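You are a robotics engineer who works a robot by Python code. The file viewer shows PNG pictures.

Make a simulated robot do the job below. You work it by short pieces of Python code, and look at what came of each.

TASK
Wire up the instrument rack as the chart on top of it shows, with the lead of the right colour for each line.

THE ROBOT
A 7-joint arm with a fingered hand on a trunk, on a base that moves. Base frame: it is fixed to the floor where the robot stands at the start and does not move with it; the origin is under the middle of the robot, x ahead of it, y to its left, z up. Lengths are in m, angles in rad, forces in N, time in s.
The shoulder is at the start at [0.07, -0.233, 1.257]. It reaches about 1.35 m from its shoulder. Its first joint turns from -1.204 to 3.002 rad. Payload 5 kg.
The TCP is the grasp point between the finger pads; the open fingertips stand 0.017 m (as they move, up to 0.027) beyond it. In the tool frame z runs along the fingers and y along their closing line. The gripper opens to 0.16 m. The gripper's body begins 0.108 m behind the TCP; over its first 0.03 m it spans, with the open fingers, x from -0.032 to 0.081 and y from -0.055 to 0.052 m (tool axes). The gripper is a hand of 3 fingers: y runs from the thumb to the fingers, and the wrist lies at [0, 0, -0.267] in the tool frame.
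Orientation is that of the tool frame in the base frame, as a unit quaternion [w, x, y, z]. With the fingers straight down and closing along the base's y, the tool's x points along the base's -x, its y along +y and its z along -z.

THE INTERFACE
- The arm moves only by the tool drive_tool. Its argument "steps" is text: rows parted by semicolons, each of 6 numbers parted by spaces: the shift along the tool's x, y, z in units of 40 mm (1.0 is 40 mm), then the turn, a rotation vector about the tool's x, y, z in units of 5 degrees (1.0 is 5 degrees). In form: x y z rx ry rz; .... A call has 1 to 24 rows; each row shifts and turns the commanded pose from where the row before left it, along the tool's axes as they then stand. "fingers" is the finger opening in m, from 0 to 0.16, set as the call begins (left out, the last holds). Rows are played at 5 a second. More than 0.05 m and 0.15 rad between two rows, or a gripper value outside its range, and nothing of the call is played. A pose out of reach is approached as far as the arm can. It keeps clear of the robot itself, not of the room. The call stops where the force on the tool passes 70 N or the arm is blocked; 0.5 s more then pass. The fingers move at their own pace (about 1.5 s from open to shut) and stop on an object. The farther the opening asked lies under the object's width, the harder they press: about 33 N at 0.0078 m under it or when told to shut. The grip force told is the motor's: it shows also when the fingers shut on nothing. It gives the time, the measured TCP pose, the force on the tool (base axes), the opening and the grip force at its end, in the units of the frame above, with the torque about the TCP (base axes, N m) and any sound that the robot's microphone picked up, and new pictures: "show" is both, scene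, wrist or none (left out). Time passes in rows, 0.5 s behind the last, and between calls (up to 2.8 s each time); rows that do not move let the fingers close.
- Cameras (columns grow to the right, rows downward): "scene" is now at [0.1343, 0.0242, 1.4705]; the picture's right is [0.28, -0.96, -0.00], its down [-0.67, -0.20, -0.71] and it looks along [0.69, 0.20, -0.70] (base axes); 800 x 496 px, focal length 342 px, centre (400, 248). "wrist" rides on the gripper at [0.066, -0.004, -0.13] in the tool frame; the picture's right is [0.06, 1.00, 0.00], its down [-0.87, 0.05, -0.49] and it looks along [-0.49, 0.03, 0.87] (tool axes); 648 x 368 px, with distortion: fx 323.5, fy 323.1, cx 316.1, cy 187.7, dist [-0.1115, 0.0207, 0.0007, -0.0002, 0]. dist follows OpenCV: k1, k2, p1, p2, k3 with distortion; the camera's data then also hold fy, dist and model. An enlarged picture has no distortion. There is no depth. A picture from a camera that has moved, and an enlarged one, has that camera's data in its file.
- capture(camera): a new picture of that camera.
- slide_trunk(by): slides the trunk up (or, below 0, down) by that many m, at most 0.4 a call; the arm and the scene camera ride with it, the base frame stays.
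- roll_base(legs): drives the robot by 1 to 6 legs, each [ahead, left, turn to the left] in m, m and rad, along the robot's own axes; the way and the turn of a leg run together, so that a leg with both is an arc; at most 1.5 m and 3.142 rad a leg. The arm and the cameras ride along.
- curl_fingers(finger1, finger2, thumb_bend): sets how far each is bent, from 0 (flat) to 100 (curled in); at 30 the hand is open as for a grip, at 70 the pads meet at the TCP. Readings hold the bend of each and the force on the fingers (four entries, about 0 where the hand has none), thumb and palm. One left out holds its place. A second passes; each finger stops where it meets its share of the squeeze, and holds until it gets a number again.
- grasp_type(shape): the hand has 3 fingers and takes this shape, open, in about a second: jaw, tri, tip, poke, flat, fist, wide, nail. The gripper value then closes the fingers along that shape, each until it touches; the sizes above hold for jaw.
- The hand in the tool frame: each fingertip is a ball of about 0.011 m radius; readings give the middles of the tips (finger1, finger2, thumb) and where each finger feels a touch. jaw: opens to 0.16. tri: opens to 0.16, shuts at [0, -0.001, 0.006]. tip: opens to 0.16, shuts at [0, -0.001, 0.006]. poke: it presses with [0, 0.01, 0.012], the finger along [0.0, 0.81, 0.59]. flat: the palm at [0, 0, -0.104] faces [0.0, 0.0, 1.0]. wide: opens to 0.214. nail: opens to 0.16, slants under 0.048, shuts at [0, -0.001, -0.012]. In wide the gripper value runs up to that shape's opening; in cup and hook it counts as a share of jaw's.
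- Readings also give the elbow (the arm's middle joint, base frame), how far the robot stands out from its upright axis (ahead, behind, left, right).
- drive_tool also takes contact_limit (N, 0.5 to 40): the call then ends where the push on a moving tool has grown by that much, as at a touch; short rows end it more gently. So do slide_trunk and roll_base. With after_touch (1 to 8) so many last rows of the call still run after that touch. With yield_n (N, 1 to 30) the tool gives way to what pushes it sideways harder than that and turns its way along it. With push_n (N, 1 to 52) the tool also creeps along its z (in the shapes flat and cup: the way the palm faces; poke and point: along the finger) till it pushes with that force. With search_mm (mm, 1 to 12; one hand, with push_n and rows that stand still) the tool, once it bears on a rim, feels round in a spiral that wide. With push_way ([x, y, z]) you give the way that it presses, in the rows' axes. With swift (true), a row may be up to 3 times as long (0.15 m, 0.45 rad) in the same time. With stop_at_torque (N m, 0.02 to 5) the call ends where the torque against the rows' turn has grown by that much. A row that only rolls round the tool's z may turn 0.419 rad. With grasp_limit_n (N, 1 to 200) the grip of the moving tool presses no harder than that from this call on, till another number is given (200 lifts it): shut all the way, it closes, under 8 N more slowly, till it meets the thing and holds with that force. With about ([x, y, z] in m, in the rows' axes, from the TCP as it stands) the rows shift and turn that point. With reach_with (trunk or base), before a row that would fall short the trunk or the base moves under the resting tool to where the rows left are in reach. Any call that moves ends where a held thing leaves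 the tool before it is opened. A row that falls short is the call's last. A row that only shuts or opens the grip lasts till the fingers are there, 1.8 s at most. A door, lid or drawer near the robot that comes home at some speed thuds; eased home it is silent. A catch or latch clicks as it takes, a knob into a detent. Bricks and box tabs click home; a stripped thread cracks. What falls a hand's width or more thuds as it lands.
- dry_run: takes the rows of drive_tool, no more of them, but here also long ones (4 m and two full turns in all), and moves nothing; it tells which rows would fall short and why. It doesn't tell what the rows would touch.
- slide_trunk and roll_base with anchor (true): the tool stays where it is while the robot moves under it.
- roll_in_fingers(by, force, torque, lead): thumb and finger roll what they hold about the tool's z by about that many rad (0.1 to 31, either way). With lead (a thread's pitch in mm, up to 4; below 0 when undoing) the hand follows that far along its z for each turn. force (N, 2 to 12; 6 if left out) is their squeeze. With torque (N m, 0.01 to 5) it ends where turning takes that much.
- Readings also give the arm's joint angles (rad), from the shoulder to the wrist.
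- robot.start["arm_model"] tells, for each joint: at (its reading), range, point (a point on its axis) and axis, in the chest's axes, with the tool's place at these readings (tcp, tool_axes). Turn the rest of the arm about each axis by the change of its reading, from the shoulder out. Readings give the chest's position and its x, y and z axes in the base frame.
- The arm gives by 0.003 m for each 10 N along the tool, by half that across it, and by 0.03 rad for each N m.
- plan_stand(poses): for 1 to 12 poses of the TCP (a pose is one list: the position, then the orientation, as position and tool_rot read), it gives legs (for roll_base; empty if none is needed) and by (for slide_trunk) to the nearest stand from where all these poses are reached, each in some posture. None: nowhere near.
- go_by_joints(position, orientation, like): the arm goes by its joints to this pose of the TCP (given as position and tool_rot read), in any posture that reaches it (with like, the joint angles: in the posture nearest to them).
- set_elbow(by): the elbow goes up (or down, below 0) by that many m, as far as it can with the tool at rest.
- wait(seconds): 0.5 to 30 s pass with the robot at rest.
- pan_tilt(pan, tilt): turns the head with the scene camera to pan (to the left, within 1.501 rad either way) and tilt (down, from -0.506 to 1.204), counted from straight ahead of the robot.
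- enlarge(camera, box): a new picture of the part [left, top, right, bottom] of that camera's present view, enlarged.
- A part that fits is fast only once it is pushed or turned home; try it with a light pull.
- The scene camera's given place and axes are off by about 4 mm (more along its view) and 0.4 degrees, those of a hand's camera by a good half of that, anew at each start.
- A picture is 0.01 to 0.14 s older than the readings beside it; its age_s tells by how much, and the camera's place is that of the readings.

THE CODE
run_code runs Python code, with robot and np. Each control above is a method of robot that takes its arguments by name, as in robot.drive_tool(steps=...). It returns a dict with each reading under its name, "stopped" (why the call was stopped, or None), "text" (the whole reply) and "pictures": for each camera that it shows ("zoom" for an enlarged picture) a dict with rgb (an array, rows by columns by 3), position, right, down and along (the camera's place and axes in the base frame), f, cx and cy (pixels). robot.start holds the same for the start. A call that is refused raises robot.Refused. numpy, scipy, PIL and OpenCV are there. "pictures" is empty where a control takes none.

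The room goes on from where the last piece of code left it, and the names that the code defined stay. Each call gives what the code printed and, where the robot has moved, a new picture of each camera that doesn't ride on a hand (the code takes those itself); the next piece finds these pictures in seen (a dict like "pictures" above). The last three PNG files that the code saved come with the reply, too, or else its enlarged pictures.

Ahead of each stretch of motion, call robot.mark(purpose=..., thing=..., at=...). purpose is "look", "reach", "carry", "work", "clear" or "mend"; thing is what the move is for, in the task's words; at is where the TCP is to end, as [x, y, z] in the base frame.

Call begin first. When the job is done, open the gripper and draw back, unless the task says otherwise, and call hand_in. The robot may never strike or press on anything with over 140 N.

Request:
begin()

```text
The code runs in /workdir/runs/start0.
time: 0.0
position: [0.3463, 0.4261, 1.1607]
tool_rot: [-0.001, 0.001, 1.0, -0.001]
contact_force: [-0.8, 1.1, -0.1]
wrist_torque: [-0.04, -0.02, -0.03]
width: 0.16
finger_force: 0.1
shape: jaw
bend: [30.0, 30.0, 30.0]
finger forces: [0.0, 0.0, 0.1, 0.0, 0.1, 0.1]
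fingertips: [[0.0153, 0.09, 0.0071], [-0.0145, 0.0907, 0.0066], [0.0006, -0.0909, 0.0047]]
joint angles: [2.138, -0.398, -1.379, 1.679, -1.461, 0.508, 2.157]
elbow: [0.4909, 0.0168, 1.5337]
trunk travel left (down, up): [-0.647, 0.293]
robot x, y, heading: [0.0008, 0.0007, 0.001]
stands out: [0.596, 0.28, 0.529, 0.323]
chest position: [0.0038, 0.0017, 1.2568]
chest axes: [[1.0, 0.0, -0.0033], [0.0, 1.0, -0.0006], [0.0033, 0.0006, 1.0]]
head pan, tilt: [0.284, 0.771]
at 0 s; pictures: scene
```

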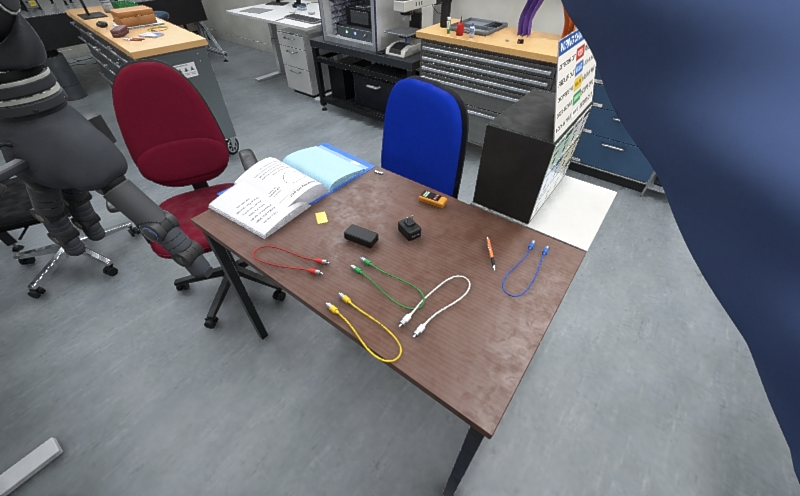

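```python
import numpy as np, cv2, json
from PIL import Image
print({k:v for k,v in robot.start.items() if k not in('pictures','text')})
p=robot.start['pictures']['scene']
print({k:v for k,v in p.items() if k!='rgb'})
z=robot.enlarge(camera='scene',box=[470,10,650,260])
z=robot.enlarge(camera='scene',box=[230,200,580,380])
```

```text
{'stopped': None, 'time': 0.0, 'position': [0.3463, 0.4261, 1.1607], 'tool_rot': [-0.001, 0.001, 1.0, -0.001], 'contact_force': [-0.8, 1.1, -0.1], 'wrist_torque': [-0.04, -0.02, -0.03], 'width': 0.16, 'finger_force': 0.1, 'shape': 'jaw', 'bend': [30.0, 30.0, 30.0], 'finger forces': [0.0, 0.0, 0.1, 0.0, 0.1, 0.1], 'fingertips': [[0.0153, 0.09, 0.0071], [-0.0145, 0.0907, 0.0066], [0.0006, -0.0909, 0.0047]], 'joint angles': [2.138, -0.398, -1.379, 1.679, -1.461, 0.508, 2.157], 'elbow': [0.4909, 0.0168, 1.5337], 'trunk travel left (down, up)': [-0.647, 0.293], 'robot x, y, heading': [0.0008, 0.0007, 0.001], 'stands out': [0.596, 0.28, 0.529, 0.323], 'chest position': [0.0038, 0.0017, 1.2568], 'chest axes': [[1.0, 0.0, -0.0033], [0.0, 1.0, -0.0006], [0.0033, 0.0006, 1.0]], 'head pan, tilt': [0.284, 0.771], 'arm_model': {'at': [2.13855, -0.39776, -1.37846, 1.67953, -1.46084, 0.50824, 2.15705], 'range': [[-1.15192, 2.96706], [-0.40143, 2.56563], [-2.56563, 2.56563], [0.03491, 2.51327], [-1.46608, 1.46608], [-2.00713, 2.00713], [-3.00197, 3.00197]], 'point': [[0.0658, -0.1461, 0.0007], [0.0658, -0.234, 0.0006], [0.1965, -0.1688, 0.0846], [0.4855, 0.0174, 0.279], [0.2986, 0.3994, 0.2559], [0.3372, 0.4248, 0.1738], [0.3375, 0.4249, 0.1188]], 'axis': [[0.0, -1.0, -0.0006], [0.5405, 0.0005, -0.8413], [0.7756, 0.387, 0.4986], [-0.4683, -0.1769, 0.8657], [0.7251, 0.483, 0.4909], [-0.5533, 0.833, -0.0023], [0.0054, 0.0008, -1.0]], 'slides': [False, False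, False, False, False, False, False], 'tcp': [0.3387, 0.4251, -0.0929], 'tool_axes': [[-1.0, -0.0001, -0.0054], [-0.0001, 1.0, 0.0008], [0.0054, 0.0008, -1.0]]}}
{'position': array([0.1343, 0.0242, 1.4705]), 'right': array([ 2.812e-01, -9.597e-01, -3.000e-04]), 'down': array([-0.672 , -0.1966, -0.714 ]), 'along': array([ 0.6851,  0.201 , -0.7001]), 'f': 341.8, 'cx': 400.0, 'cy': 248.0, 'age_s': 0.039}
at 0 s; pictures: 002_zoom.png, 003_zoom.png
```

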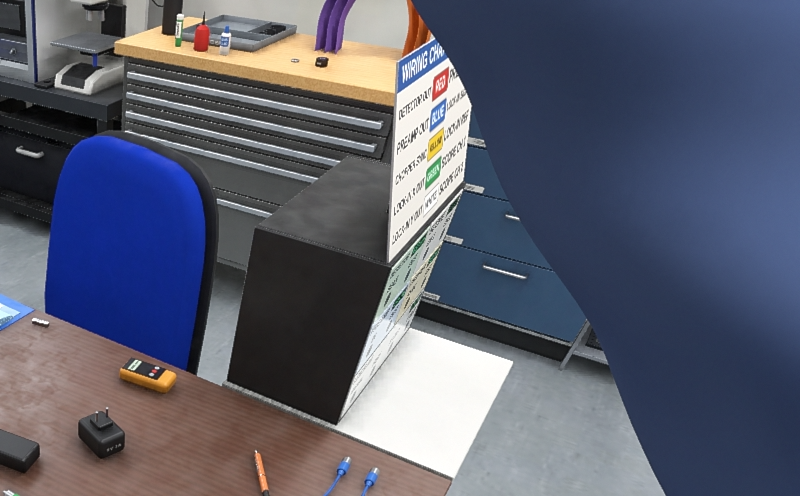

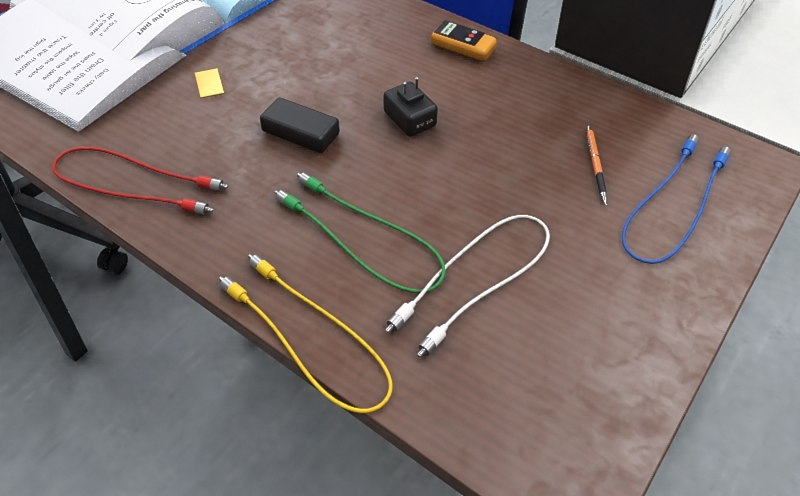

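```python
z=robot.enlarge(camera='scene',box=[530,20,620,150])
z=robot.enlarge(camera='scene',box=[500,100,630,250])
z=robot.enlarge(camera='scene',box=[300,240,440,345])
```

```text
at 0 s; pictures: 004_zoom.png, 005_zoom.png, 006_zoom.png
```

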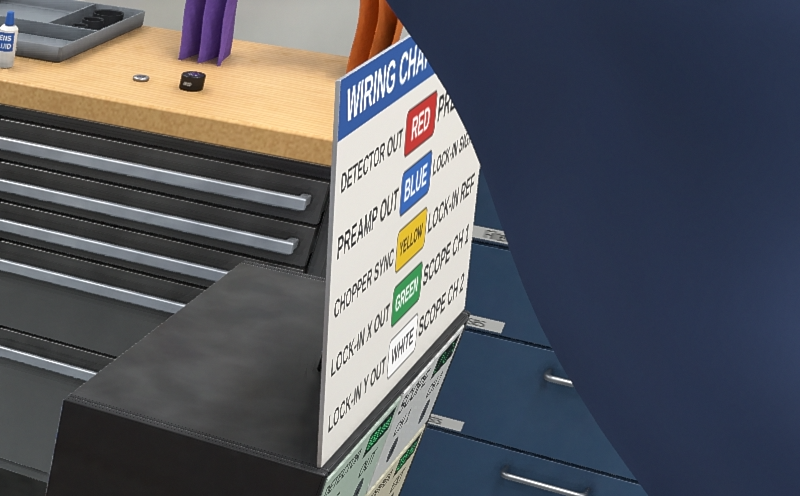

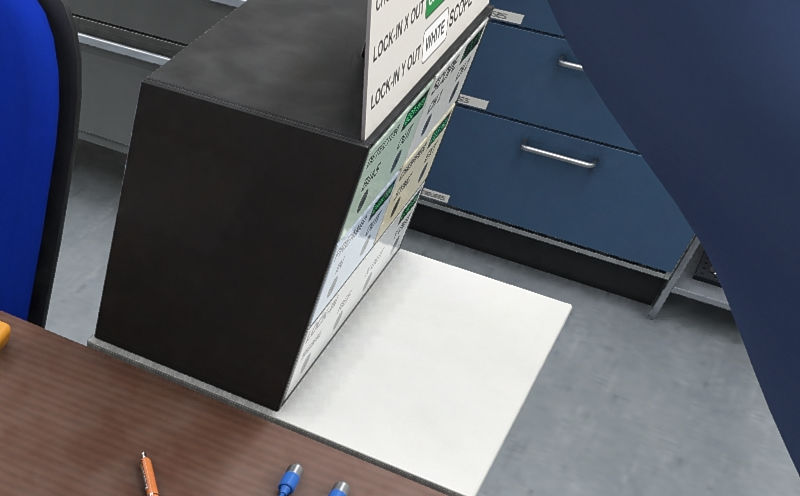

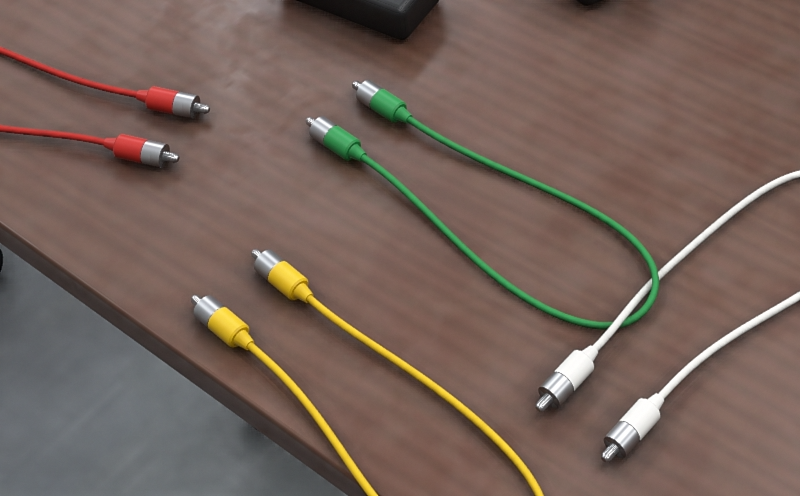

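```python
def ray(p,u,v):
    d=np.array(p['along'])+np.array(p['right'])*(u-p['cx'])/p['f']+np.array(p['down'])*(v-p['cy'])/p.get('fy',p['f'])
    return np.array(p['position']),d/np.linalg.norm(d)
def onz(p,u,v,z):
    o,d=ray(p,u,v); return o+d*(z-o[2])/d[2]
def proj(p,X):
    d=np.array(X)-p['position']; 
    return np.array([p['cx']+p['f']*d@p['right']/(d@p['along']),p['cy']+p.get('fy',p['f'])*d@p['down']/(d@p['along'])])
np.set_printoptions(precision=4,suppress=True,linewidth=160)
P0=robot.start['pictures']['scene']
print('leg foot',onz(P0,265,337,0))
for z in (0.7,0.75,0.8):
    print(z)
    for n,uv in dict(nearR=(491,435),nearL=(192,219),farR=(586,251),whiteFR=(617,192),rackFL=(529,223),rackBL=(474,202),red=(320,266),yel=(337,302),grn=(360,265),wht=(410,326),blu=(538,248)).items():
        print('  ',n,onz(P0,*uv,z))
```

```text
leg foot [0.7967 0.9021 0.    ]
0.7
   nearR [ 0.4114 -0.0903  0.7   ]
   nearL [0.8224 0.9904 0.7   ]
   farR [ 1.0419 -0.328   0.7   ]
   whiteFR [ 1.4205 -0.4726  0.7   ]
   rackFL [ 1.1336 -0.1504  0.7   ]
   rackBL [1.2012 0.0493 0.7   ]
   red [0.7442 0.458  0.7   ]
   yel [0.6339 0.353  0.7   ]
   grn [0.7824 0.3421 0.7   ]
   wht [0.6164 0.1385 0.7   ]
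   blu [ 1.0131 -0.181   0.7   ]
0.75
   nearR [ 0.3934 -0.0828  0.75  ]
   nearL [0.7778 0.9277 0.75  ]
   farR [ 0.983  -0.3052  0.75  ]
   whiteFR [ 1.337  -0.4403  0.75  ]
   rackFL [ 1.0687 -0.1391  0.75  ]
   rackBL [1.1319 0.0477 0.75  ]
   red [0.7046 0.4298 0.75  ]
   yel [0.6015 0.3316 0.75  ]
   grn [0.7404 0.3215 0.75  ]
   wht [0.5851 0.1311 0.75  ]
   blu [ 0.9561 -0.1677  0.75  ]
0.8
   nearR [ 0.3754 -0.0754  0.8   ]
   nearL [0.7331 0.865  0.8   ]
   farR [ 0.9241 -0.2823  0.8   ]
   whiteFR [ 1.2536 -0.4081  0.8   ]
   rackFL [ 1.0039 -0.1277  0.8   ]
   rackBL [1.0627 0.046  0.8   ]
   red [0.6651 0.4017 0.8   ]
   yel [0.5691 0.3103 0.8   ]
   grn [0.6983 0.3009 0.8   ]
   wht [0.5538 0.1237 0.8   ]
   blu [ 0.899  -0.1544  0.8   ]
at 0 s; pictures: none, as the robot has not moved
```

```python
w=robot.capture(camera='wrist')
W0=w['pictures']['wrist']
print({k:v for k,v in W0.items() if k!='rgb'})
Image.fromarray(W0['rgb']).save('w0.png')
z=robot.enlarge(camera='scene',box=[0,100,260,320])
Image.fromarray(z['pictures']['zoom']['rgb']).save('z_hand.png')
print({k:v for k,v in z['pictures']['zoom'].items() if k!='rgb'})
```

```text
{'position': array([0.2805, 0.4223, 1.291 ]), 'right': array([-0.0632,  0.998 ,  0.0001]), 'down': array([0.8703, 0.0551, 0.4894]), 'along': array([ 0.4884,  0.0311, -0.8721]), 'f': 323.5, 'cx': 316.1, 'cy': 187.7, 'fy': 323.1, 'dist': array([-0.1115,  0.0207,  0.0007, -0.0002,  0.    ]), 'model': 'radial', 'age_s': 0.035}
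{'position': array([0.1343, 0.0242, 1.4705]), 'right': array([ 0.2812, -0.9597, -0.0003]), 'down': array([-0.672 , -0.1966, -0.714 ]), 'along': array([ 0.6851,  0.201 , -0.7001]), 'f': 770.6, 'cx': 901.8, 'cy': 333.7, 'age_s': 0.039}
at 0 s; pictures: w0.png, z_hand.png
```

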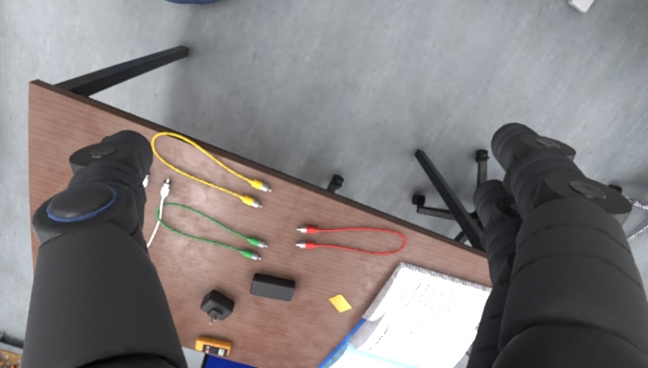

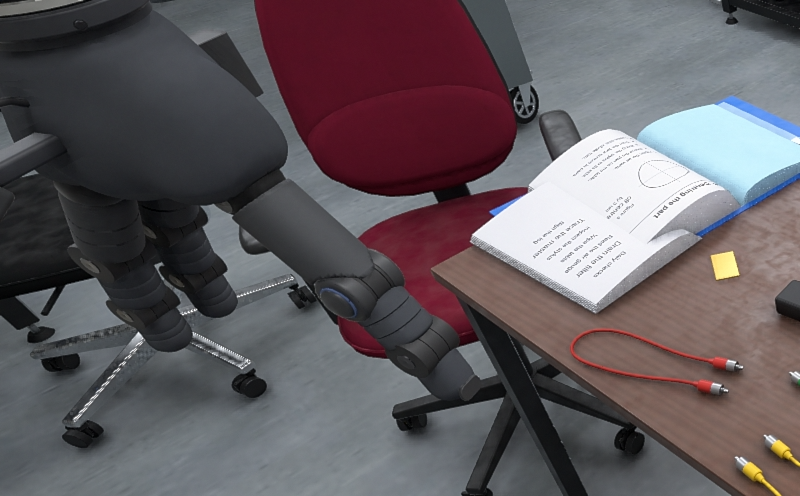

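```python
def zoom(cam,box,name=None):
    z=robot.enlarge(camera=cam,box=[int(b) for b in box])['pictures']['zoom']
    if name: Image.fromarray(z['rgb']).save(name+'.png')
    return z
ZW=zoom('wrist',[215,170,355,275],'zw')
ZS=zoom('scene',[295,240,395,320],'zs')
ZS2=zoom('scene',[380,290,460,350],'zs2')
for q in (ZW,ZS,ZS2): print({k:v for k,v in q.items() if k!='rgb'},q['rgb'].shape)
```

```text
{'position': array([0.2805, 0.4223, 1.291 ]), 'right': array([-0.0632,  0.998 ,  0.0001]), 'down': array([0.8703, 0.0551, 0.4894]), 'along': array([ 0.4884,  0.0311, -0.8721]), 'f': 1124.7, 'cx': 434.7, 'cy': 62.4, 'age_s': 0.035} (372, 648, 3)
{'position': array([0.1343, 0.0242, 1.4705]), 'right': array([ 0.2812, -0.9597, -0.0003]), 'down': array([-0.672 , -0.1966, -0.714 ]), 'along': array([ 0.6851,  0.201 , -0.7001]), 'f': 2119.1, 'cx': 741.0, 'cy': 49.6, 'age_s': 0.039} (496, 800, 3)
{'position': array([0.1343, 0.0242, 1.4705]), 'right': array([ 0.2812, -0.9597, -0.0003]), 'down': array([-0.672 , -0.1966, -0.714 ]), 'along': array([ 0.6851,  0.201 , -0.7001]), 'f': 2825.4, 'cx': 234.7, 'cy': -347.2, 'age_s': 0.039} (496, 800, 3)
at 0 s; pictures: zw.png, zs.png, zs2.png
```

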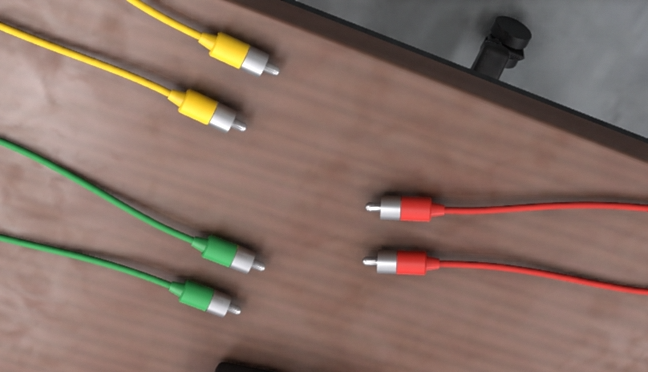

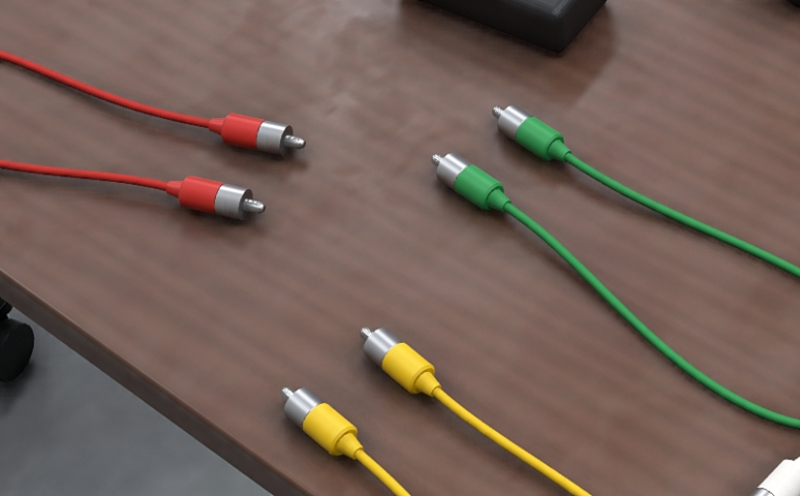

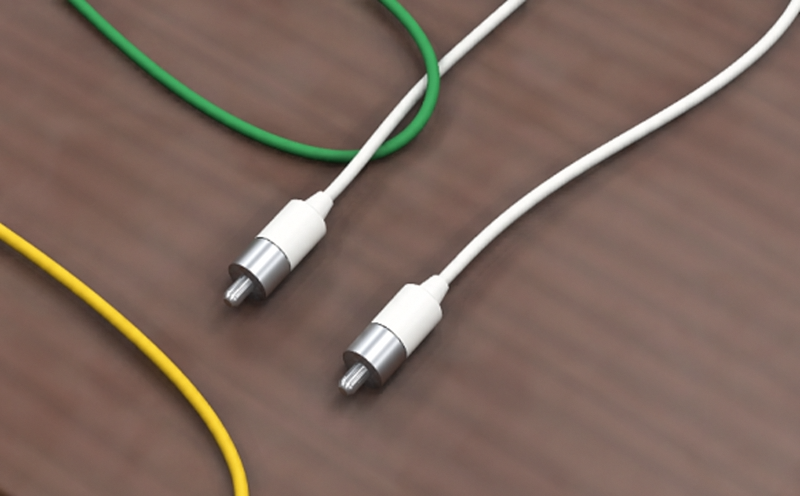

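```python
def tri(obs):
    A=np.zeros((3,3));b=np.zeros(3)
    R=[]
    for p,u,v in obs:
        o,d=ray(p,u,v);M=np.eye(3)-np.outer(d,d);A+=M;b+=M@o;R.append((o,M))
    X=np.linalg.solve(A,b)
    return X,[round(float(np.linalg.norm(M@(X-o)))*1000,2) for o,M in R]
pairs={'red far tip':((363,262),(305,144)),'red far rear':((440,264),(209,123)),'red near tip':((366,207),(265,208)),'red near rear':((444,210),(167,186)),
'g far tip':((241,312),(493,109)),'g far rear':((170,287),(568,157)),'g near tip':((265,268),(433,157)),'g near rear':((193,242),(507,206)),
'y far tip':((246,128),(362,330)),'y far rear':((169,94),(436,392)),'y near tip':((279,72),(284,390)),'y near rear':((200,37),(358,453))}
T={}
for k,(a,b) in pairs.items():
    T[k],e=tri([(ZW,*a),(ZS,*b)]);print(k,T[k],e)
for k in ['red far','red near','g far','g near','y far','y near']:
    d=T[k+' tip']-T[k+' rear'];print(k,np.linalg.norm(d),np.degrees(np.arctan2(d[1],d[0])))
```

```text
red far tip [0.7217 0.4067 0.7531] [1.47, 1.47]
red far rear [0.7183 0.4534 0.7563] [1.03, 1.03]
red near tip [0.6803 0.4072 0.7532] [1.37, 1.37]
red near rear [0.6765 0.453  0.7576] [1.25, 1.25]
g far tip [0.7677 0.3317 0.7521] [1.14, 1.14]
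g far rear [0.7506 0.288  0.7507] [1.73, 1.73]
g near tip [0.7312 0.3471 0.7521] [1.24, 1.24]
g near rear [0.7137 0.3039 0.7516] [1.71, 1.71]
y far tip [0.6293 0.3376 0.7529] [1.6, 1.6]
y far rear [0.6091 0.2952 0.7523] [2.24, 2.24]
y near tip [0.5918 0.3564 0.7521] [1.74, 1.74]
y near rear [0.5718 0.3139 0.7525] [2.24, 2.24]
red far 0.04690216497121042 -85.7401297969051
red near 0.04619531869243567 -85.20917092446729
g far 0.04686923254165507 68.62733173258374
g near 0.046556305877741136 67.91022231237602
y far 0.04692618722953939 64.50879325380615
y near 0.04689625076812973 64.79637831960241
at 0 s; pictures: none, as the robot has not moved
```

```python
ZT=0.745
ZR=zoom('scene',[505,145,635,226]); ZR2=zoom('scene',[510,95,640,176])
Z4=zoom('scene',[500,100,630,250])
A=onz(Z4,279,410,ZT); Bk=onz(Z4,95,338,ZT); print('rack FL bottom',A,'back',Bk)
for n,uv in dict(wfr=(571,305),wfar=(402,249),wn=(473,495),wb=(87,343)).items(): print(n,onz(Z4,*uv,ZT))
c1=onz(P0,491,433,ZT);c2=onz(P0,586,251,ZT);c3=onz(P0,192,219,ZT)
print(c1,c2,c3,np.degrees(np.arctan2(*(c2-c1)[1::-1])),np.degrees(np.arctan2(*(c3-c1)[1::-1])))
th=np.radians(-20.7);U=np.array([np.cos(th),np.sin(th),0]);V=np.array([-np.sin(th),np.cos(th),0]);Zv=np.array([0,0,1.])
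def onplane(p,u,v,P,n):
    o,d=ray(p,u,v); return o+d*((P-o)@n)/(d@n)
for n,uv in dict(tl=(367,145),tr=(492,12)).items():
    X=onplane(Z4,*uv,A,V);print(n,X,(X-A)@U)
def rect(ps,O,ex,ey,w,h,res):
    xs,ys=np.meshgrid(np.arange(0,w,res),np.arange(0,h,res))
    X=O+xs[...,None]*ex+ys[...,None]*ey
    out=np.zeros(xs.shape+(3,),np.uint8)
    for p in ps:
        d=X-p['position'];zz=d@p['along']
        mu=(p['cx']+p['f']*(d@p['right'])/zz).astype(np.float32);mv=(p['cy']+p['f']*(d@p['down'])/zz).astype(np.float32)
        im=cv2.remap(p['rgb'],mu,mv,cv2.INTER_CUBIC)
        m=(mu>0)&(mv>0)&(mu<p['rgb'].shape[1]-1)&(mv<p['rgb'].shape[0]-1)
        out[m]=im[m]
    return out
im=rect([Z4,ZR2,ZR],A+0.34*Zv-0.02*U,U,-Zv,0.46,0.36,0.0005)
Image.fromarray(im).save('rect.png')
```

```text
rack FL bottom [ 1.0695 -0.1384  0.745 ] back [1.1364 0.0518 0.745 ]
wfr [ 1.3435 -0.4423  0.745 ]
wfar [ 1.4101 -0.2697  0.745 ]
wn [ 0.9957 -0.3111  0.745 ]
wb [1.1253 0.0588 0.745 ]
[ 0.3989 -0.0832  0.745 ] [ 0.9889 -0.3074  0.745 ] [0.7822 0.9339 0.745 ] -20.806887120717235 69.34790737513455
tl [ 1.058  -0.1341  1.0323] -0.012295239428645749
tr [ 1.4091 -0.2668  1.0198] 0.36301668694356765
at 0 s; pictures: rect.png
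```

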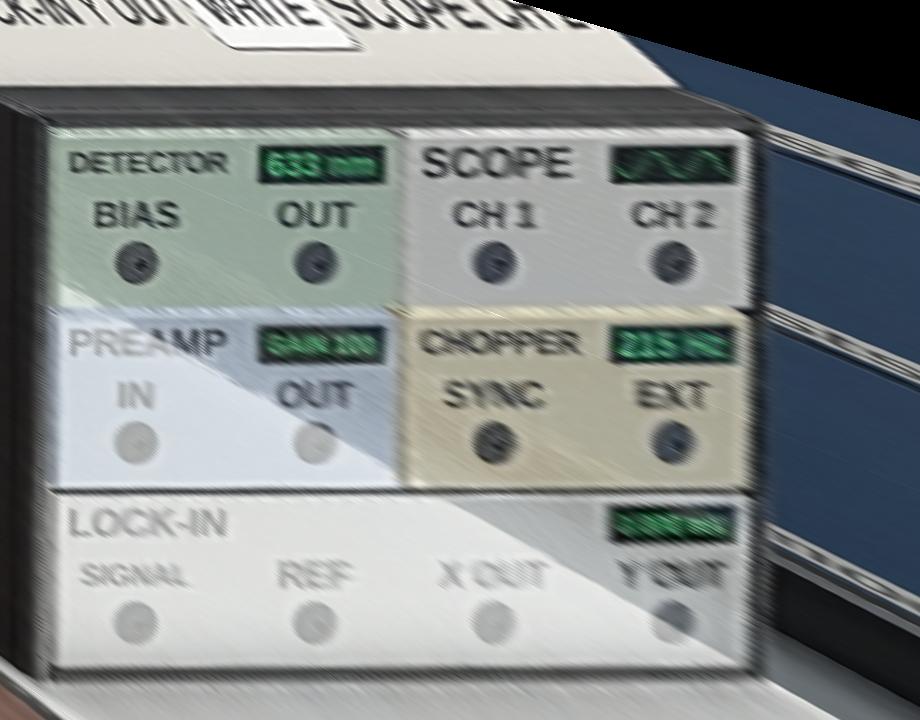

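```python
from scipy.spatial.transform import Rotation as Rot
from scipy.optimize import least_squares
AM=robot.start['arm_model']
q0=np.array(AM['at']);QR=np.array(AM['range']);JP=np.array(AM['point']);JA=np.array(AM['axis']);JA/=np.linalg.norm(JA,axis=1)[:,None]
TCP0=np.array(AM['tcp']);TA0=np.array(AM['tool_axes']).T
def fk(q,full=False):
    R=np.eye(3);t=np.zeros(3);pts=[]
    for i in range(7):
        pts.append(R@JP[i]+t)
        Ri=Rot.from_rotvec(JA[i]*(q[i]-q0[i])).as_matrix()
        ti=JP[i]-Ri@JP[i]
        t=R@ti+t;R=R@Ri
    if full: return R@TCP0+t,R@TA0,np.array(pts)
    return R@TCP0+t,R@TA0
print(fk(np.zeros(7),True))
# top view of the table in table coordinates
O=np.array([0.3989,-0.0832,ZT]);th=np.radians(-20.7)
def tv(X): 
    X=np.array(X)-O; return np.array([X@U,X@V,X[2]])
def vt(u,v,h=0): return O+u*U+v*V+h*Zv
Za=zoom('scene',[230,200,580,380]);Zb=zoom('scene',[400,180,640,330])
im=rect([P0,Za,Zb,ZS,ZS2],vt(-0.05,0.9,0.003),U,-V,1.15,0.95,0.001)
im=np.ascontiguousarray(im)
for k in range(0,11):
    cv2.line(im,(50+100*k,0),(50+100*k,950),(0,255,255),1);cv2.putText(im,str(k/10),(52+100*k,940),0,0.4,(0,255,255))
for k in range(0,10):
    cv2.line(im,(0,900-100*k),(1150,900-100*k),(0,255,255),1);cv2.putText(im,str(k/10),(2,898-100*k),0,0.4,(0,255,255))
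Image.fromarray(im).save('top.png')
```

```text
(array([ 0.0703, -0.2334, -1.3461]), array([[ 0.0001,  1.    ,  0.0034],
       [ 1.    , -0.0001,  0.0005],
       [ 0.0005,  0.0034, -1.    ]]), array([[ 0.0658, -0.1461,  0.0007],
       [ 0.0658, -0.234 ,  0.0007],
       [ 0.0663, -0.2339, -0.1678],
       [ 0.1053, -0.2337, -0.5608],
       [ 0.0691, -0.2335, -0.9852],
       [ 0.0694, -0.2334, -1.0794],
       [ 0.0696, -0.2334, -1.1344]]))
at 0 s; pictures: top.png
```

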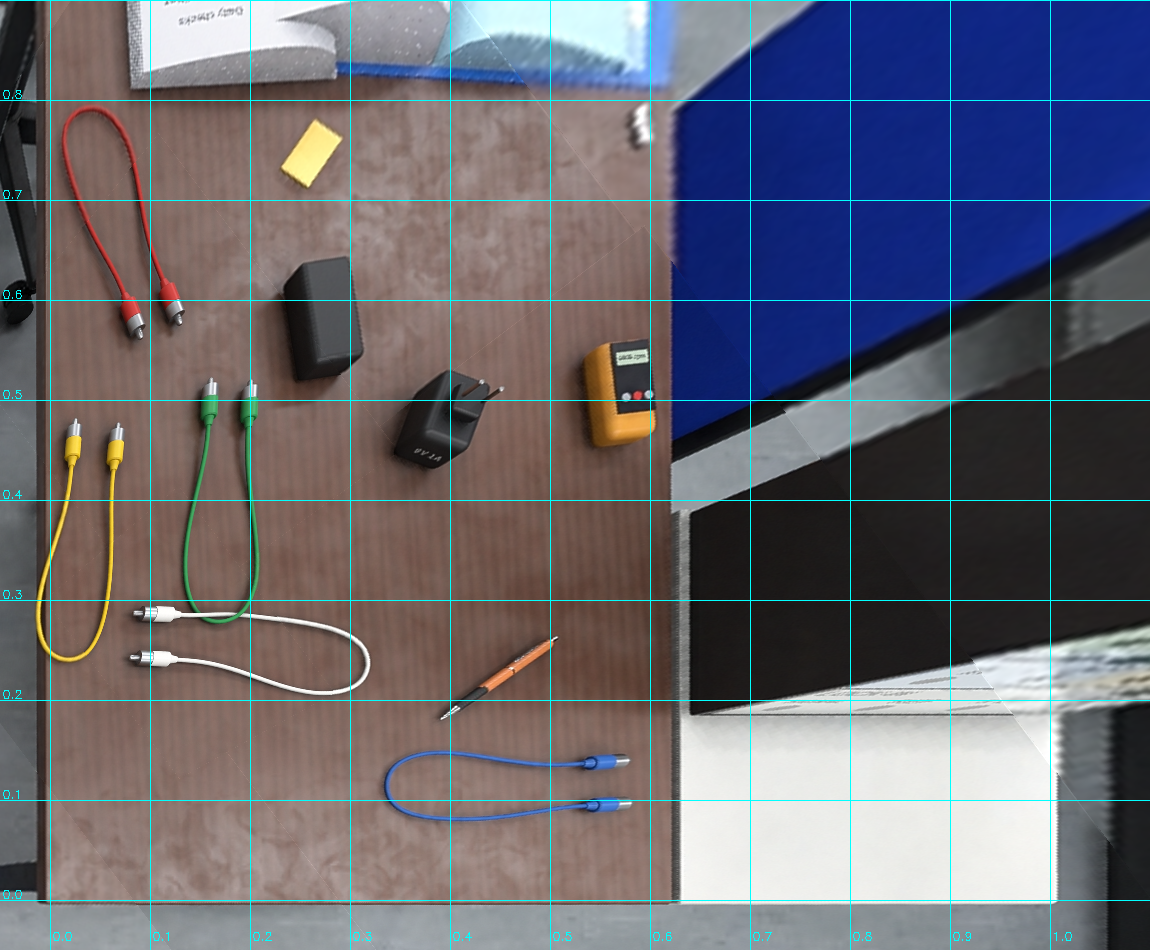

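```python
robot.mark(purpose='reach',thing='red lead',at=[0.678,0.436,0.755])
r=robot.grasp_type(shape='tip')
print(r['text'])
w=robot.capture(camera='wrist')['pictures']['wrist'];Image.fromarray(w['rgb']).save('w1.png')
z=zoom('scene',[0,100,260,320],'z_hand')
```

```text
time: 0.9
position: [0.3465, 0.4266, 1.1605]
tool_rot: [-0.001, 0.001, 1.0, -0.002]
contact_force: [-0.5, 0.2, -0.7]
wrist_torque: [-0.04, 0.02, 0.01]
width: 0.16
finger_force: 0.0
shape: tip
bend: [30.0, 30.0, 30.0]
finger forces: [0.1, 0.0, 0.0, 0.0, 0.1, 0.0]
fingertips: [[0.0153, 0.09, 0.0071], [-0.0145, 0.0907, 0.0066], [0.0006, -0.0909, 0.0047]]
joint angles: [2.138, -0.398, -1.379, 1.677, -1.461, 0.51, 2.155]
elbow: [0.4911, 0.017, 1.5319]
trunk travel left (down, up): [-0.647, 0.293]
robot x, y, heading: [0.0008, 0.0007, 0.001]
stands out: [0.596, 0.28, 0.529, 0.323]
chest position: [0.0038, 0.0017, 1.2568]
chest axes: [[1.0, 0.0, -0.0033], [0.0, 1.0, -0.0006], [0.0033, 0.0006, 1.0]]
head pan, tilt: [0.284, 0.771]
at 1 s; pictures: scene, w1.png, z_hand.png
```

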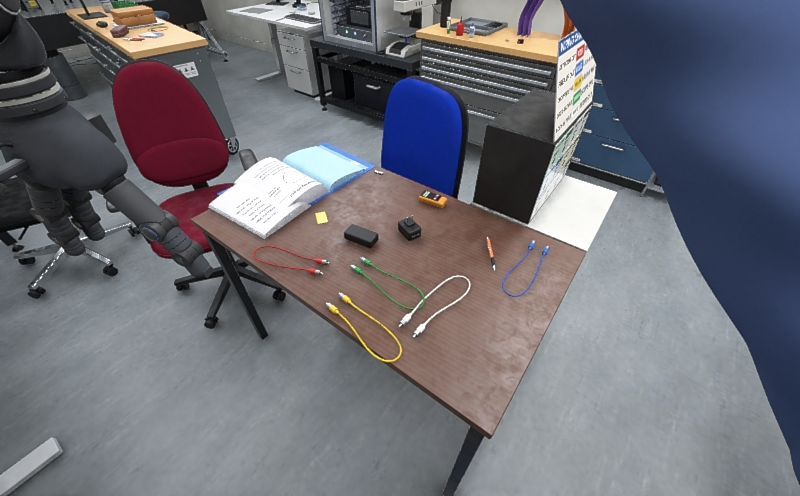

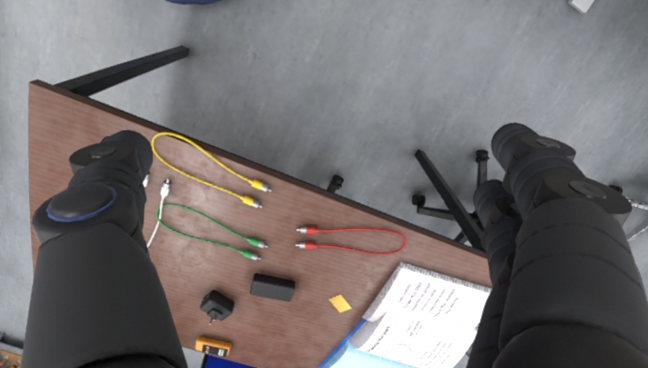

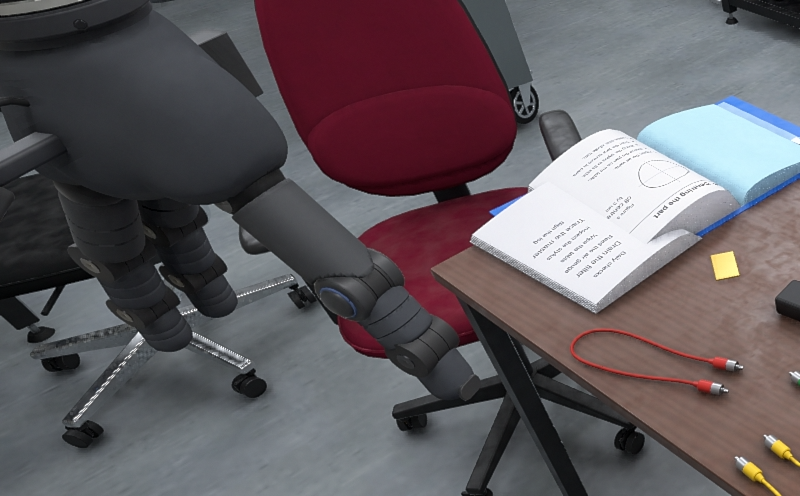

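```python
def q2R(q): return Rot.from_quat([q[1],q[2],q[3],q[0]]).as_matrix()
def R2q(R):
    x=Rot.from_matrix(R).as_quat(); return [float(x[3]),float(x[0]),float(x[1]),float(x[2])]
def graspR(psi,t,top=True):
    a=np.array([np.cos(psi),np.sin(psi),0]);z=a*np.sin(t)-Zv*np.cos(t);x=a*np.cos(t)+Zv*np.sin(t)
    if not top:x=-x
    return np.column_stack([x,np.cross(z,x),z])
def chest(r): return np.array(r['chest position']),np.array(r['chest axes']).T
def standchest(x,y,h,z=1.2568): return np.array([x,y,z]),Rot.from_rotvec([0,0,h]).as_matrix()
def ik(p,R,ch,seed,wq=0.002):
    pc=ch[1].T@(np.array(p)-ch[0]);Rc=ch[1].T@R
    seed=np.clip(seed,QR[:,0]+1e-3,QR[:,1]-1e-3)
    def f(q):
        a,B=fk(q);return np.r_[a-pc,0.3*Rot.from_matrix(B@Rc.T).as_rotvec(),wq*(q-seed)]
    s=least_squares(f,seed,bounds=(QR[:,0],QR[:,1]),max_nfev=60)
    return s.x,np.linalg.norm(s.fun[:6])
def ikall(p,R,ch,n=12):
    out=[];rg=np.random.default_rng(0)
    for i in range(n):
        q,e=ik(p,R,ch,rg.uniform(QR[:,0],QR[:,1]),0.0003)
        if e<0.002:
            m=np.min(np.minimum(q-QR[:,0],QR[:,1]-q));el=ch[1]@fk(q,True)[2][3]+ch[0];out.append((m,q,el))
    return sorted(out,key=lambda x:-x[0])
last=r
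for t in (30,45):
  for top in (True,False):
    R=graspR(np.radians(-85.2),np.radians(t),top)
    s=ikall([0.678,0.437,0.755],R,chest(r))
    print(t,top,len(s))
    for m,q,el in s[:3]:print('   ',round(m,2),q,el)
    print(robot.plan_stand(poses=[[0.678,0.437,0.755]+R2q(R)])['text'])
```

```text
30 True 0
legs: [[0.075, 0.075, 0.0], [0.0, 0.0, 0.262]]
by: -0.1
30 False 0
legs: [[0.0, 0.15, 0.0], [0.0, 0.0, 0.262]]
by: -0.3
45 True 0
legs: [[0.075, 0.225, 0.0], [0.0, 0.0, 0.262]]
by: 0.0
45 False 0
legs: [[0.0, 0.0, 1.047]]
by: 0.0
at 1 s; pictures: scene
```

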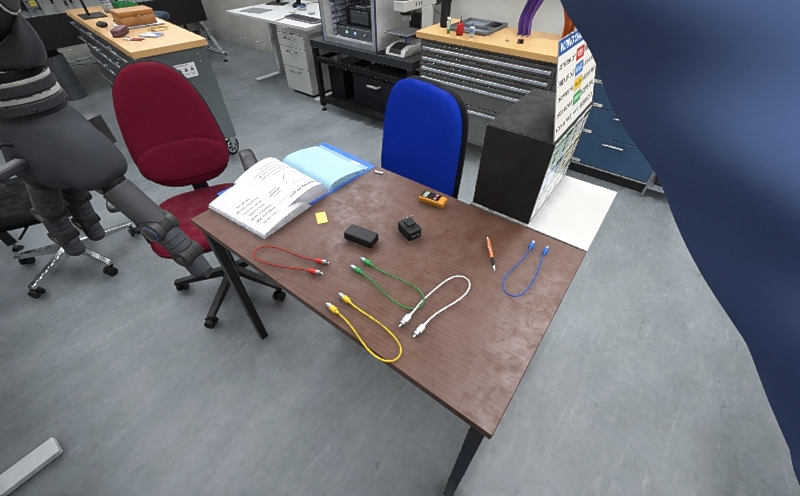

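```python
for n,uv in dict(foot=(58,447),foot2=(0,490),blackchair=(110,270),bc2=(35,293),redchair=(211,323),rc2=(278,295),legL=(265,337)).items():
    X=onz(P0,*uv,0.02);print(n,X,tv(X))
def und(p,u,v):
    K=np.array([[p['f'],0,p['cx']],[0,p['fy'],p['cy']],[0,0,1]])
    x=cv2.undistortPoints(np.array([[[u,v]]],float),K,np.array(p['dist']),P=K)[0,0];return x
X=onz(W0,*und(W0,188,51),0.0);print('leg R foot',X,tv(X))
X=onz(W0,*und(W0,418,152),0.0);print('leg L foot',X,tv(X))
Rr=graspR(np.radians(-85.2),np.radians(45),True);pr=np.array([0.678,0.437,0.755])
res=[]
for u in (-0.40,):
  for v in (0.2,0.35,0.5,0.6):
    for h in (-20,0,20,45,70):
      for z in (1.257,1.1):
        b=vt(u,v);ch=standchest(b[0],b[1],np.radians(h),z)
        s=ikall(pr,Rr,ch,4)
        if s: print(v,h,z,b[:2],round(s[0][0],2),s[0][1],s[0][2])
```

```text
foot [0.1505 1.3854 0.02  ] [-0.7514  1.286  -0.725 ]
foot2 [-0.0098  1.4502  0.02  ] [-0.9244  1.2899 -0.725 ]
blackchair [0.9186 1.9741 0.02  ] [-0.2411  2.1082 -0.725 ]
bc2 [0.6758 2.2169 0.02  ] [-0.554   2.2495 -0.725 ]
redchair [0.7814 1.1901 0.02  ] [-0.0923  1.3263 -0.725 ]
rc2 [1.029  0.9629 0.02  ] [ 0.2197  1.2012 -0.725 ]
legL [0.7877 0.8901 0.02  ] [ 0.0196  1.0479 -0.725 ]
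leg R foot [ 0.4364 -0.0572  0.    ] [ 0.0259  0.0375 -0.745 ]
leg L foot [ 0.7969  0.9006 -0.    ] [ 0.0246  1.0609 -0.745 ]
0.2 70 1.257 [0.0954 0.2453] 0.0 [ 1.8381 -0.2398  2.5656  2.1031  0.2276  0.5156  0.9995] [0.4155 0.7722 1.3744]
0.2 70 1.1 [0.0954 0.2453] 0.0 [ 2.1447 -0.2565  2.5656  2.246   0.1106  0.6577  0.8286] [0.3858 0.717  1.3735]
0.35 70 1.257 [0.1484 0.3856] 0.02 [ 1.7495 -0.231   2.5427  2.3474  0.2379  0.1962  0.9528] [0.4769 0.9193 1.3269]
0.35 70 1.1 [0.1484 0.3856] 0.0 [ 2.1383 -0.1805  2.5656  2.5133  0.0306  0.3502  0.7573] [0.4811 0.8508 1.3746]
at 1 s; pictures: none, as the robot has not moved
```

```python
def rod(a,t):
    K=np.array([[0,-a[2],a[1]],[a[2],0,-a[0]],[-a[1],a[0],0]]);return np.eye(3)+np.sin(t)*K+(1-np.cos(t))*K@K
def fkJ(q):
    R=np.eye(3);t=np.zeros(3);pts=np.zeros((7,3));ax=np.zeros((7,3))
    for i in range(7):
        pts[i]=R@JP[i]+t;ax[i]=R@JA[i]
        Ri=rod(JA[i],q[i]-q0[i]);t=R@(JP[i]-Ri@JP[i])+t;R=R@Ri
    p=R@TCP0+t
    return p,R@TA0,np.vstack([np.cross(ax,p-pts).T,0.3*ax.T]),pts
QM=QR.mean(1);QH=(QR[:,1]-QR[:,0])/2
def ik(p,R,ch,seed,center=0.05,it=80):
    pc=ch[1].T@(np.array(p)-ch[0]);Rc=ch[1].T@R;q=np.array(seed,float)
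    for k in range(it):
        a,B,J,_=fkJ(q);e=np.r_[pc-a,0.3*Rot.from_matrix(Rc@B.T).as_rotvec()]
        n=np.linalg.norm(e)
        if n<2e-4 and center==0:break
        if n>0.15:e*=0.15/n
        free=np.ones(7)
        for _ in range(3):
            Jf=J*free;Ji=Jf.T@np.linalg.inv(Jf@Jf.T+1e-4*np.eye(6));dq=Ji@e
            if center and k<it-10: dq+=(np.eye(7)-Ji@Jf)@(-center*3*((q-QM)/QH)**5)*free
            bad=((q<=QR[:,0]+1e-6)&(dq<0))|((q>=QR[:,1]-1e-6)&(dq>0))
            if not bad.any():break
            free[bad]=0
        m=np.abs(dq).max()
        if m>0.4:dq*=0.4/m
        q=np.clip(q+dq,QR[:,0],QR[:,1])
    a,B,J,_=fkJ(q)
    return q,np.linalg.norm(np.r_[pc-a,0.3*Rot.from_matrix(Rc@B.T).as_rotvec()])
def ikall(p,R,ch,n=10):
    out=[];rg=np.random.default_rng(0)
    for i in range(n):
        sd=np.array([rg.uniform(0,2),rg.uniform(-.2,1),rg.uniform(-2,1),1.5,rg.uniform(-1,1),(-1)**i,rg.uniform(-2,2)])
        q,e=ik(p,R,ch,sd,it=50)
        if e<0.002 and not any(np.abs(q-o[1]).max()<0.4 for o in out):
            m=np.min(np.minimum(q-QR[:,0],QR[:,1]-q));el=ch[1]@fkJ(q)[3][3]+ch[0];out.append((m,q,el))
    return sorted(out,key=lambda x:-x[0])
import time;t0=time.time()
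for v in (0.2,0.4,0.6):
    for h in (-20,10,40):
      for z in (1.257,):
        b=vt(-0.40,v);ch=standchest(b[0],b[1],np.radians(h),z)
        s=ikall(pr,Rr,ch,8)
        for k in s[:2]: print(v,h,z,b[:2],round(k[0],2),k[1],k[2])
print(time.time()-t0, Rr, np.linalg.det(Rr))
```

```text
0.2 40 1.257 [0.0954 0.2453] 0.08 [ 1.7706  0.1257 -2.4671  1.7677 -1.3857  0.4571  0.4261] [0.7513 0.4287 1.3418]
0.4 10 1.257 [0.1661 0.4324] 0.09 [ 1.7836 -0.2175 -2.3964  1.928  -1.3753  0.3223  0.4463] [0.7742 0.4503 1.3471]
0.4 40 1.257 [0.1661 0.4324] 0.09 [ 1.7376  0.3585 -2.4621  2.1969 -1.3711  0.2137  0.7067] [0.8865 0.503  1.3191]
0.6 -20 1.257 [0.2368 0.6195] 0.0 [ 1.7663 -0.4014 -2.3412  2.0543 -1.4661  0.0728  0.3372] [0.7735 0.435  1.3321]
0.6 10 1.257 [0.2368 0.6195] 0.08 [ 1.7374  0.0036 -2.489   2.2964 -1.3623  0.0576  0.6608] [0.8888 0.5179 1.3232]
0.6 40 1.257 [0.2368 0.6195] 0.01 [ 1.6057  0.5679 -2.55    2.5074 -1.4237 -0.1052  0.9341] [0.9924 0.5768 1.2448]
2.839128255844116 [[ 0.0592 -0.9965  0.0592]
 [-0.7046 -0.0837 -0.7046]
 [ 0.7071 -0.     -0.7071]] 1.0
at 1 s; pictures: none, as the robot has not moved
```

```python
t0=time.time()
res=[]
for u in (-0.40,-0.55):
  for v in (0.1,0.35,0.6,0.85):
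    for h in (-50,-20,10,40):
      for z in (1.257,1.5):
        b=vt(u,v);ch=standchest(b[0],b[1],np.radians(h),z)
        s=ikall(pr,Rr,ch,6)
        if s: res.append((round(s[0][0],2),u,v,h,z,s[0][1],s[0][2]))
for k in sorted(res,key=lambda x:-x[0])[:25]:print(k)
print(time.time()-t0)
```

```text
(np.float64(0.23), -0.55, 0.85, -50, 1.5, array([ 0.5859,  0.1458, -1.3019,  1.4686, -0.8426, -1.7821, -2.0705]), array([0.2188, 0.4311, 1.0398]))
(np.float64(0.11), -0.4, 0.85, -50, 1.5, array([-0.2556, -0.2894, -0.598 ,  1.7072,  1.2959, -0.4541,  1.3226]), array([0.2607, 0.8474, 0.9776]))
(np.float64(0.11), -0.55, 0.85, -20, 1.5, array([ 0.2602,  0.4922, -0.8144,  1.7282, -0.7508, -1.8937, -2.0975]), array([0.232 , 0.3837, 1.0169]))
(np.float64(0.1), -0.4, 0.35, 40, 1.257, array([ 1.755 ,  0.3028, -2.456 ,  2.101 , -1.3672,  0.2786,  0.6431]), array([0.8553, 0.4842, 1.3302]))
(np.float64(0.1), -0.55, 0.6, -50, 1.5, array([ 0.5327, -0.1943, -1.4475,  1.2362, -0.6728, -1.9067, -2.0758]), array([0.2519, 0.3492, 1.0355]))
(np.float64(0.09), -0.4, 0.85, -20, 1.5, array([-0.3071, -0.3084, -0.1847,  1.8989,  1.3377, -0.4708,  1.3688]), array([0.2509, 0.82  , 0.9811]))
(np.float64(0.09), -0.55, 0.85, 10, 1.5, array([-0.075 , -0.311 ,  0.4323,  1.8691,  1.319 , -0.5768,  1.3523]), array([0.2585, 0.8412, 0.9602]))
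(np.float64(0.08), -0.4, 0.6, 10, 1.257, array([ 1.7374,  0.0036, -2.489 ,  2.2964, -1.3623,  0.0576,  0.6608]), array([0.8888, 0.5179, 1.3232]))
(np.float64(0.08), -0.55, 0.85, 40, 1.257, array([ 0.8012, -0.2486,  1.7482,  2.438 ,  0.9896, -0.6368,  0.4352]), array([0.6217, 1.1012, 0.8691]))
(np.float64(0.07), -0.4, 0.35, 10, 1.257, array([ 1.7823, -0.2744, -2.3889,  1.8148, -1.3942,  0.3765,  0.3775]), array([0.7424, 0.4323, 1.3447]))
(np.float64(0.07), -0.55, 0.1, 10, 1.5, array([ 0.8028, -0.3329, -0.8366,  0.4288, -0.5141, -1.842 , -1.8207]), array([0.3766, 0.261 , 1.1578]))
(np.float64(0.07), -0.55, 0.85, 40, 1.5, array([-0.103 , -0.3296,  1.0161,  1.9682,  1.2217, -0.7305,  1.4451]), array([0.2619, 0.8637, 0.9597]))
(np.float64(0.06), -0.4, 0.35, 40, 1.5, array([ 1.3102,  0.2872, -2.4   ,  1.6642, -1.4019,  0.0263,  0.49  ]), array([0.8348, 0.4802, 1.3349]))
(np.float64(0.05), -0.4, 0.85, 10, 1.5, array([-0.3793, -0.3489,  0.2379,  2.0464,  1.3583, -0.5707,  1.4817]), array([0.2402, 0.7875, 0.9936]))
(np.float64(0.04), -0.4, 0.6, 40, 1.5, array([ 1.1488,  0.5763, -2.4276,  2.0056, -1.424 , -0.3392,  0.6929]), array([0.9511, 0.541 , 1.2776]))
(np.float64(0.03), -0.4, 0.1, 40, 1.257, array([ 1.7459, -0.006 , -2.503 ,  1.4909, -1.434 ,  0.5715,  0.2419]), array([0.6717, 0.3931, 1.3276]))
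(np.float64(0.03), -0.55, 0.35, 10, 1.257, array([ 1.7696, -0.1428, -2.4675,  1.6307, -1.4327,  0.3001,  0.0851]), array([0.6345, 0.4162, 1.3398]))
(np.float64(0.03), -0.55, 0.35, 40, 1.5, array([ 1.3177,  0.4645, -2.3671,  1.5147, -1.436 , -0.0547,  0.1984]), array([0.7318, 0.4428, 1.3474]))
(np.float64(0.03), -0.55, 0.6, -20, 1.257, array([ 1.7894, -0.3015, -2.4081,  1.8054, -1.4358,  0.0327, -0.0043]), array([0.6341, 0.4308, 1.3469]))
(np.float64(0.03), -0.55, 0.85, -50, 1.257, array([ 1.7631, -0.3289, -2.3469,  1.7947, -1.4401, -0.315 , -0.3589]), array([0.5393, 0.4416, 1.3335]))
(np.float64(0.02), -0.4, 0.6, 10, 1.5, array([ 1.2871,  0.0547, -2.5311,  1.8336, -1.4466, -0.2125,  0.4885]), array([0.8672, 0.4838, 1.3155]))
(np.float64(0.02), -0.55, 0.35, 40, 1.257, array([ 1.7875,  0.496 , -2.5284,  1.9457, -1.4474,  0.1794,  0.3187]), array([0.7507, 0.4321, 1.3375]))
(np.float64(0.02), -0.55, 0.6, 10, 1.257, array([ 1.7911,  0.207 , -2.5431,  2.0942, -1.4109, -0.0113,  0.2776]), array([0.7572, 0.4552, 1.3501]))
(np.float64(0.02), -0.55, 0.85, -20, 1.257, array([ 1.7971,  0.0967, -2.5432,  2.081 , -1.4192, -0.3022, -0.0318]), array([0.6753, 0.4435, 1.3551]))
(np.float64(0.01), -0.4, 0.6, 40, 1.257, array([ 1.6057,  0.5679, -2.55  ,  2.5074, -1.4237, -0.1052,  0.9341]), array([0.9924, 0.5768, 1.2448]))
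14.979482889175415
at 1 s; pictures: none, as the robot has not moved
```

```python
def SK(c,row): return vt(0.688+0.09*c,0.186,0.028+0.09*row)
hV=np.radians(69.3)
def tp(a): return th+np.radians(a)   # heading in table frame -> base
T45=np.radians(45)
tasks={'s00':(SK(0,0)-0.025*V,graspR(hV,T45)),'s30':(SK(3,0)-0.025*V,graspR(hV,T45)),'s12':(SK(1,2)-0.025*V,graspR(hV,T45)),'s32':(SK(3,2)-0.025*V,graspR(hV,T45)),
'yel':(vt(0.065,0.45,.007),graspR(tp(85),T45)),'grn':(vt(0.2,0.49,.007),graspR(tp(89),T45)),'wht':(vt(0.11,0.24,.007),graspR(tp(180),T45)),'blu':(vt(0.55,0.095,.007),graspR(tp(0),T45)),
'layL':(vt(0.55,0.07,.007),graspR(tp(180),T45)),'layR':(vt(0.95,0.07,.007),graspR(tp(0),T45)),'hi':(vt(0.6,0.1,.55),graspR(tp(90),T45))}
t0=time.time()
print(list(tasks))
for (u,v,h,z) in [(0.45,-0.45,90,1.257),(0.45,-0.65,90,1.257),(0.25,-0.5,90,1.257),(0.25,-0.5,60,1.257),(0.45,-0.55,120,1.257),(0.45,-0.45,90,1.5),(0.45,-0.65,90,1.5),(0.25,-0.5,90,1.5),(0.25,-0.5,60,1.5),(0.45,-0.55,120,1.5),(0.25,-0.55,120,1.4),(0.1,-0.5,90,1.4)]:
    b=vt(u,v);ch=standchest(b[0],b[1],tp(h),z);o=[]
    for k,(p,R) in tasks.items():
        s=ikall(p,R,ch,6);o.append(round(float(s[0][0]),2) if s else None)
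    print((u,v,h,z),o)
print(time.time()-t0)
```

```text
['s00', 's30', 's12', 's32', 'yel', 'grn', 'wht', 'blu', 'layL', 'layR', 'hi']
(0.45, -0.45, 90, 1.257) [0.12, 0.15, None, None, 0.09, 0.29, 0.41, 0.07, 0.33, None, None]
(0.45, -0.65, 90, 1.257) [0.48, 0.28, 0.26, 0.21, None, 0.07, 0.41, 0.0, 0.52, 0.0, None]
(0.25, -0.5, 90, 1.257) [0.12, 0.31, 0.01, None, 0.4, 0.48, 0.45, 0.04, 0.54, 0.08, None]
(0.25, -0.5, 60, 1.257) [0.23, 0.31, 0.14, 0.15, None, 0.03, 0.29, 0.0, 0.44, 0.05, None]
(0.45, -0.55, 120, 1.257) [0.11, 0.25, None, 0.19, 0.56, 0.67, 0.43, 0.03, 0.34, 0.12, None]
(0.45, -0.45, 90, 1.5) [0.51, 0.55, 0.23, 0.28, 0.0, 0.17, 0.5, 0.0, 0.72, 0.09, None]
(0.45, -0.65, 90, 1.5) [0.78, 0.6, 0.58, 0.51, None, None, 0.15, 0.0, 0.65, 0.2, 0.0]
(0.25, -0.5, 90, 1.5) [0.4, 0.54, 0.33, 0.34, 0.31, 0.39, 0.62, 0.0, 0.77, 0.27, None]
(0.25, -0.5, 60, 1.5) [0.8, 0.73, 0.42, 0.44, None, None, 0.16, 0.03, 0.49, 0.4, None]
(0.45, -0.55, 120, 1.5) [0.44, 0.5, 0.26, 0.35, 0.51, 0.61, 0.74, 0.03, 0.7, 0.16, None]
(0.25, -0.55, 120, 1.4) [0.48, 0.4, 0.29, 0.43, 0.69, 0.66, 0.63, 0.0, 0.67, 0.41, None]
(0.1, -0.5, 90, 1.4) [0.43, 0.48, 0.19, 0.3, 0.59, 0.56, 0.57, 0.0, 0.67, 0.39, None]
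28.25093126296997
at 1 s; pictures: none, as the robot has not moved
```

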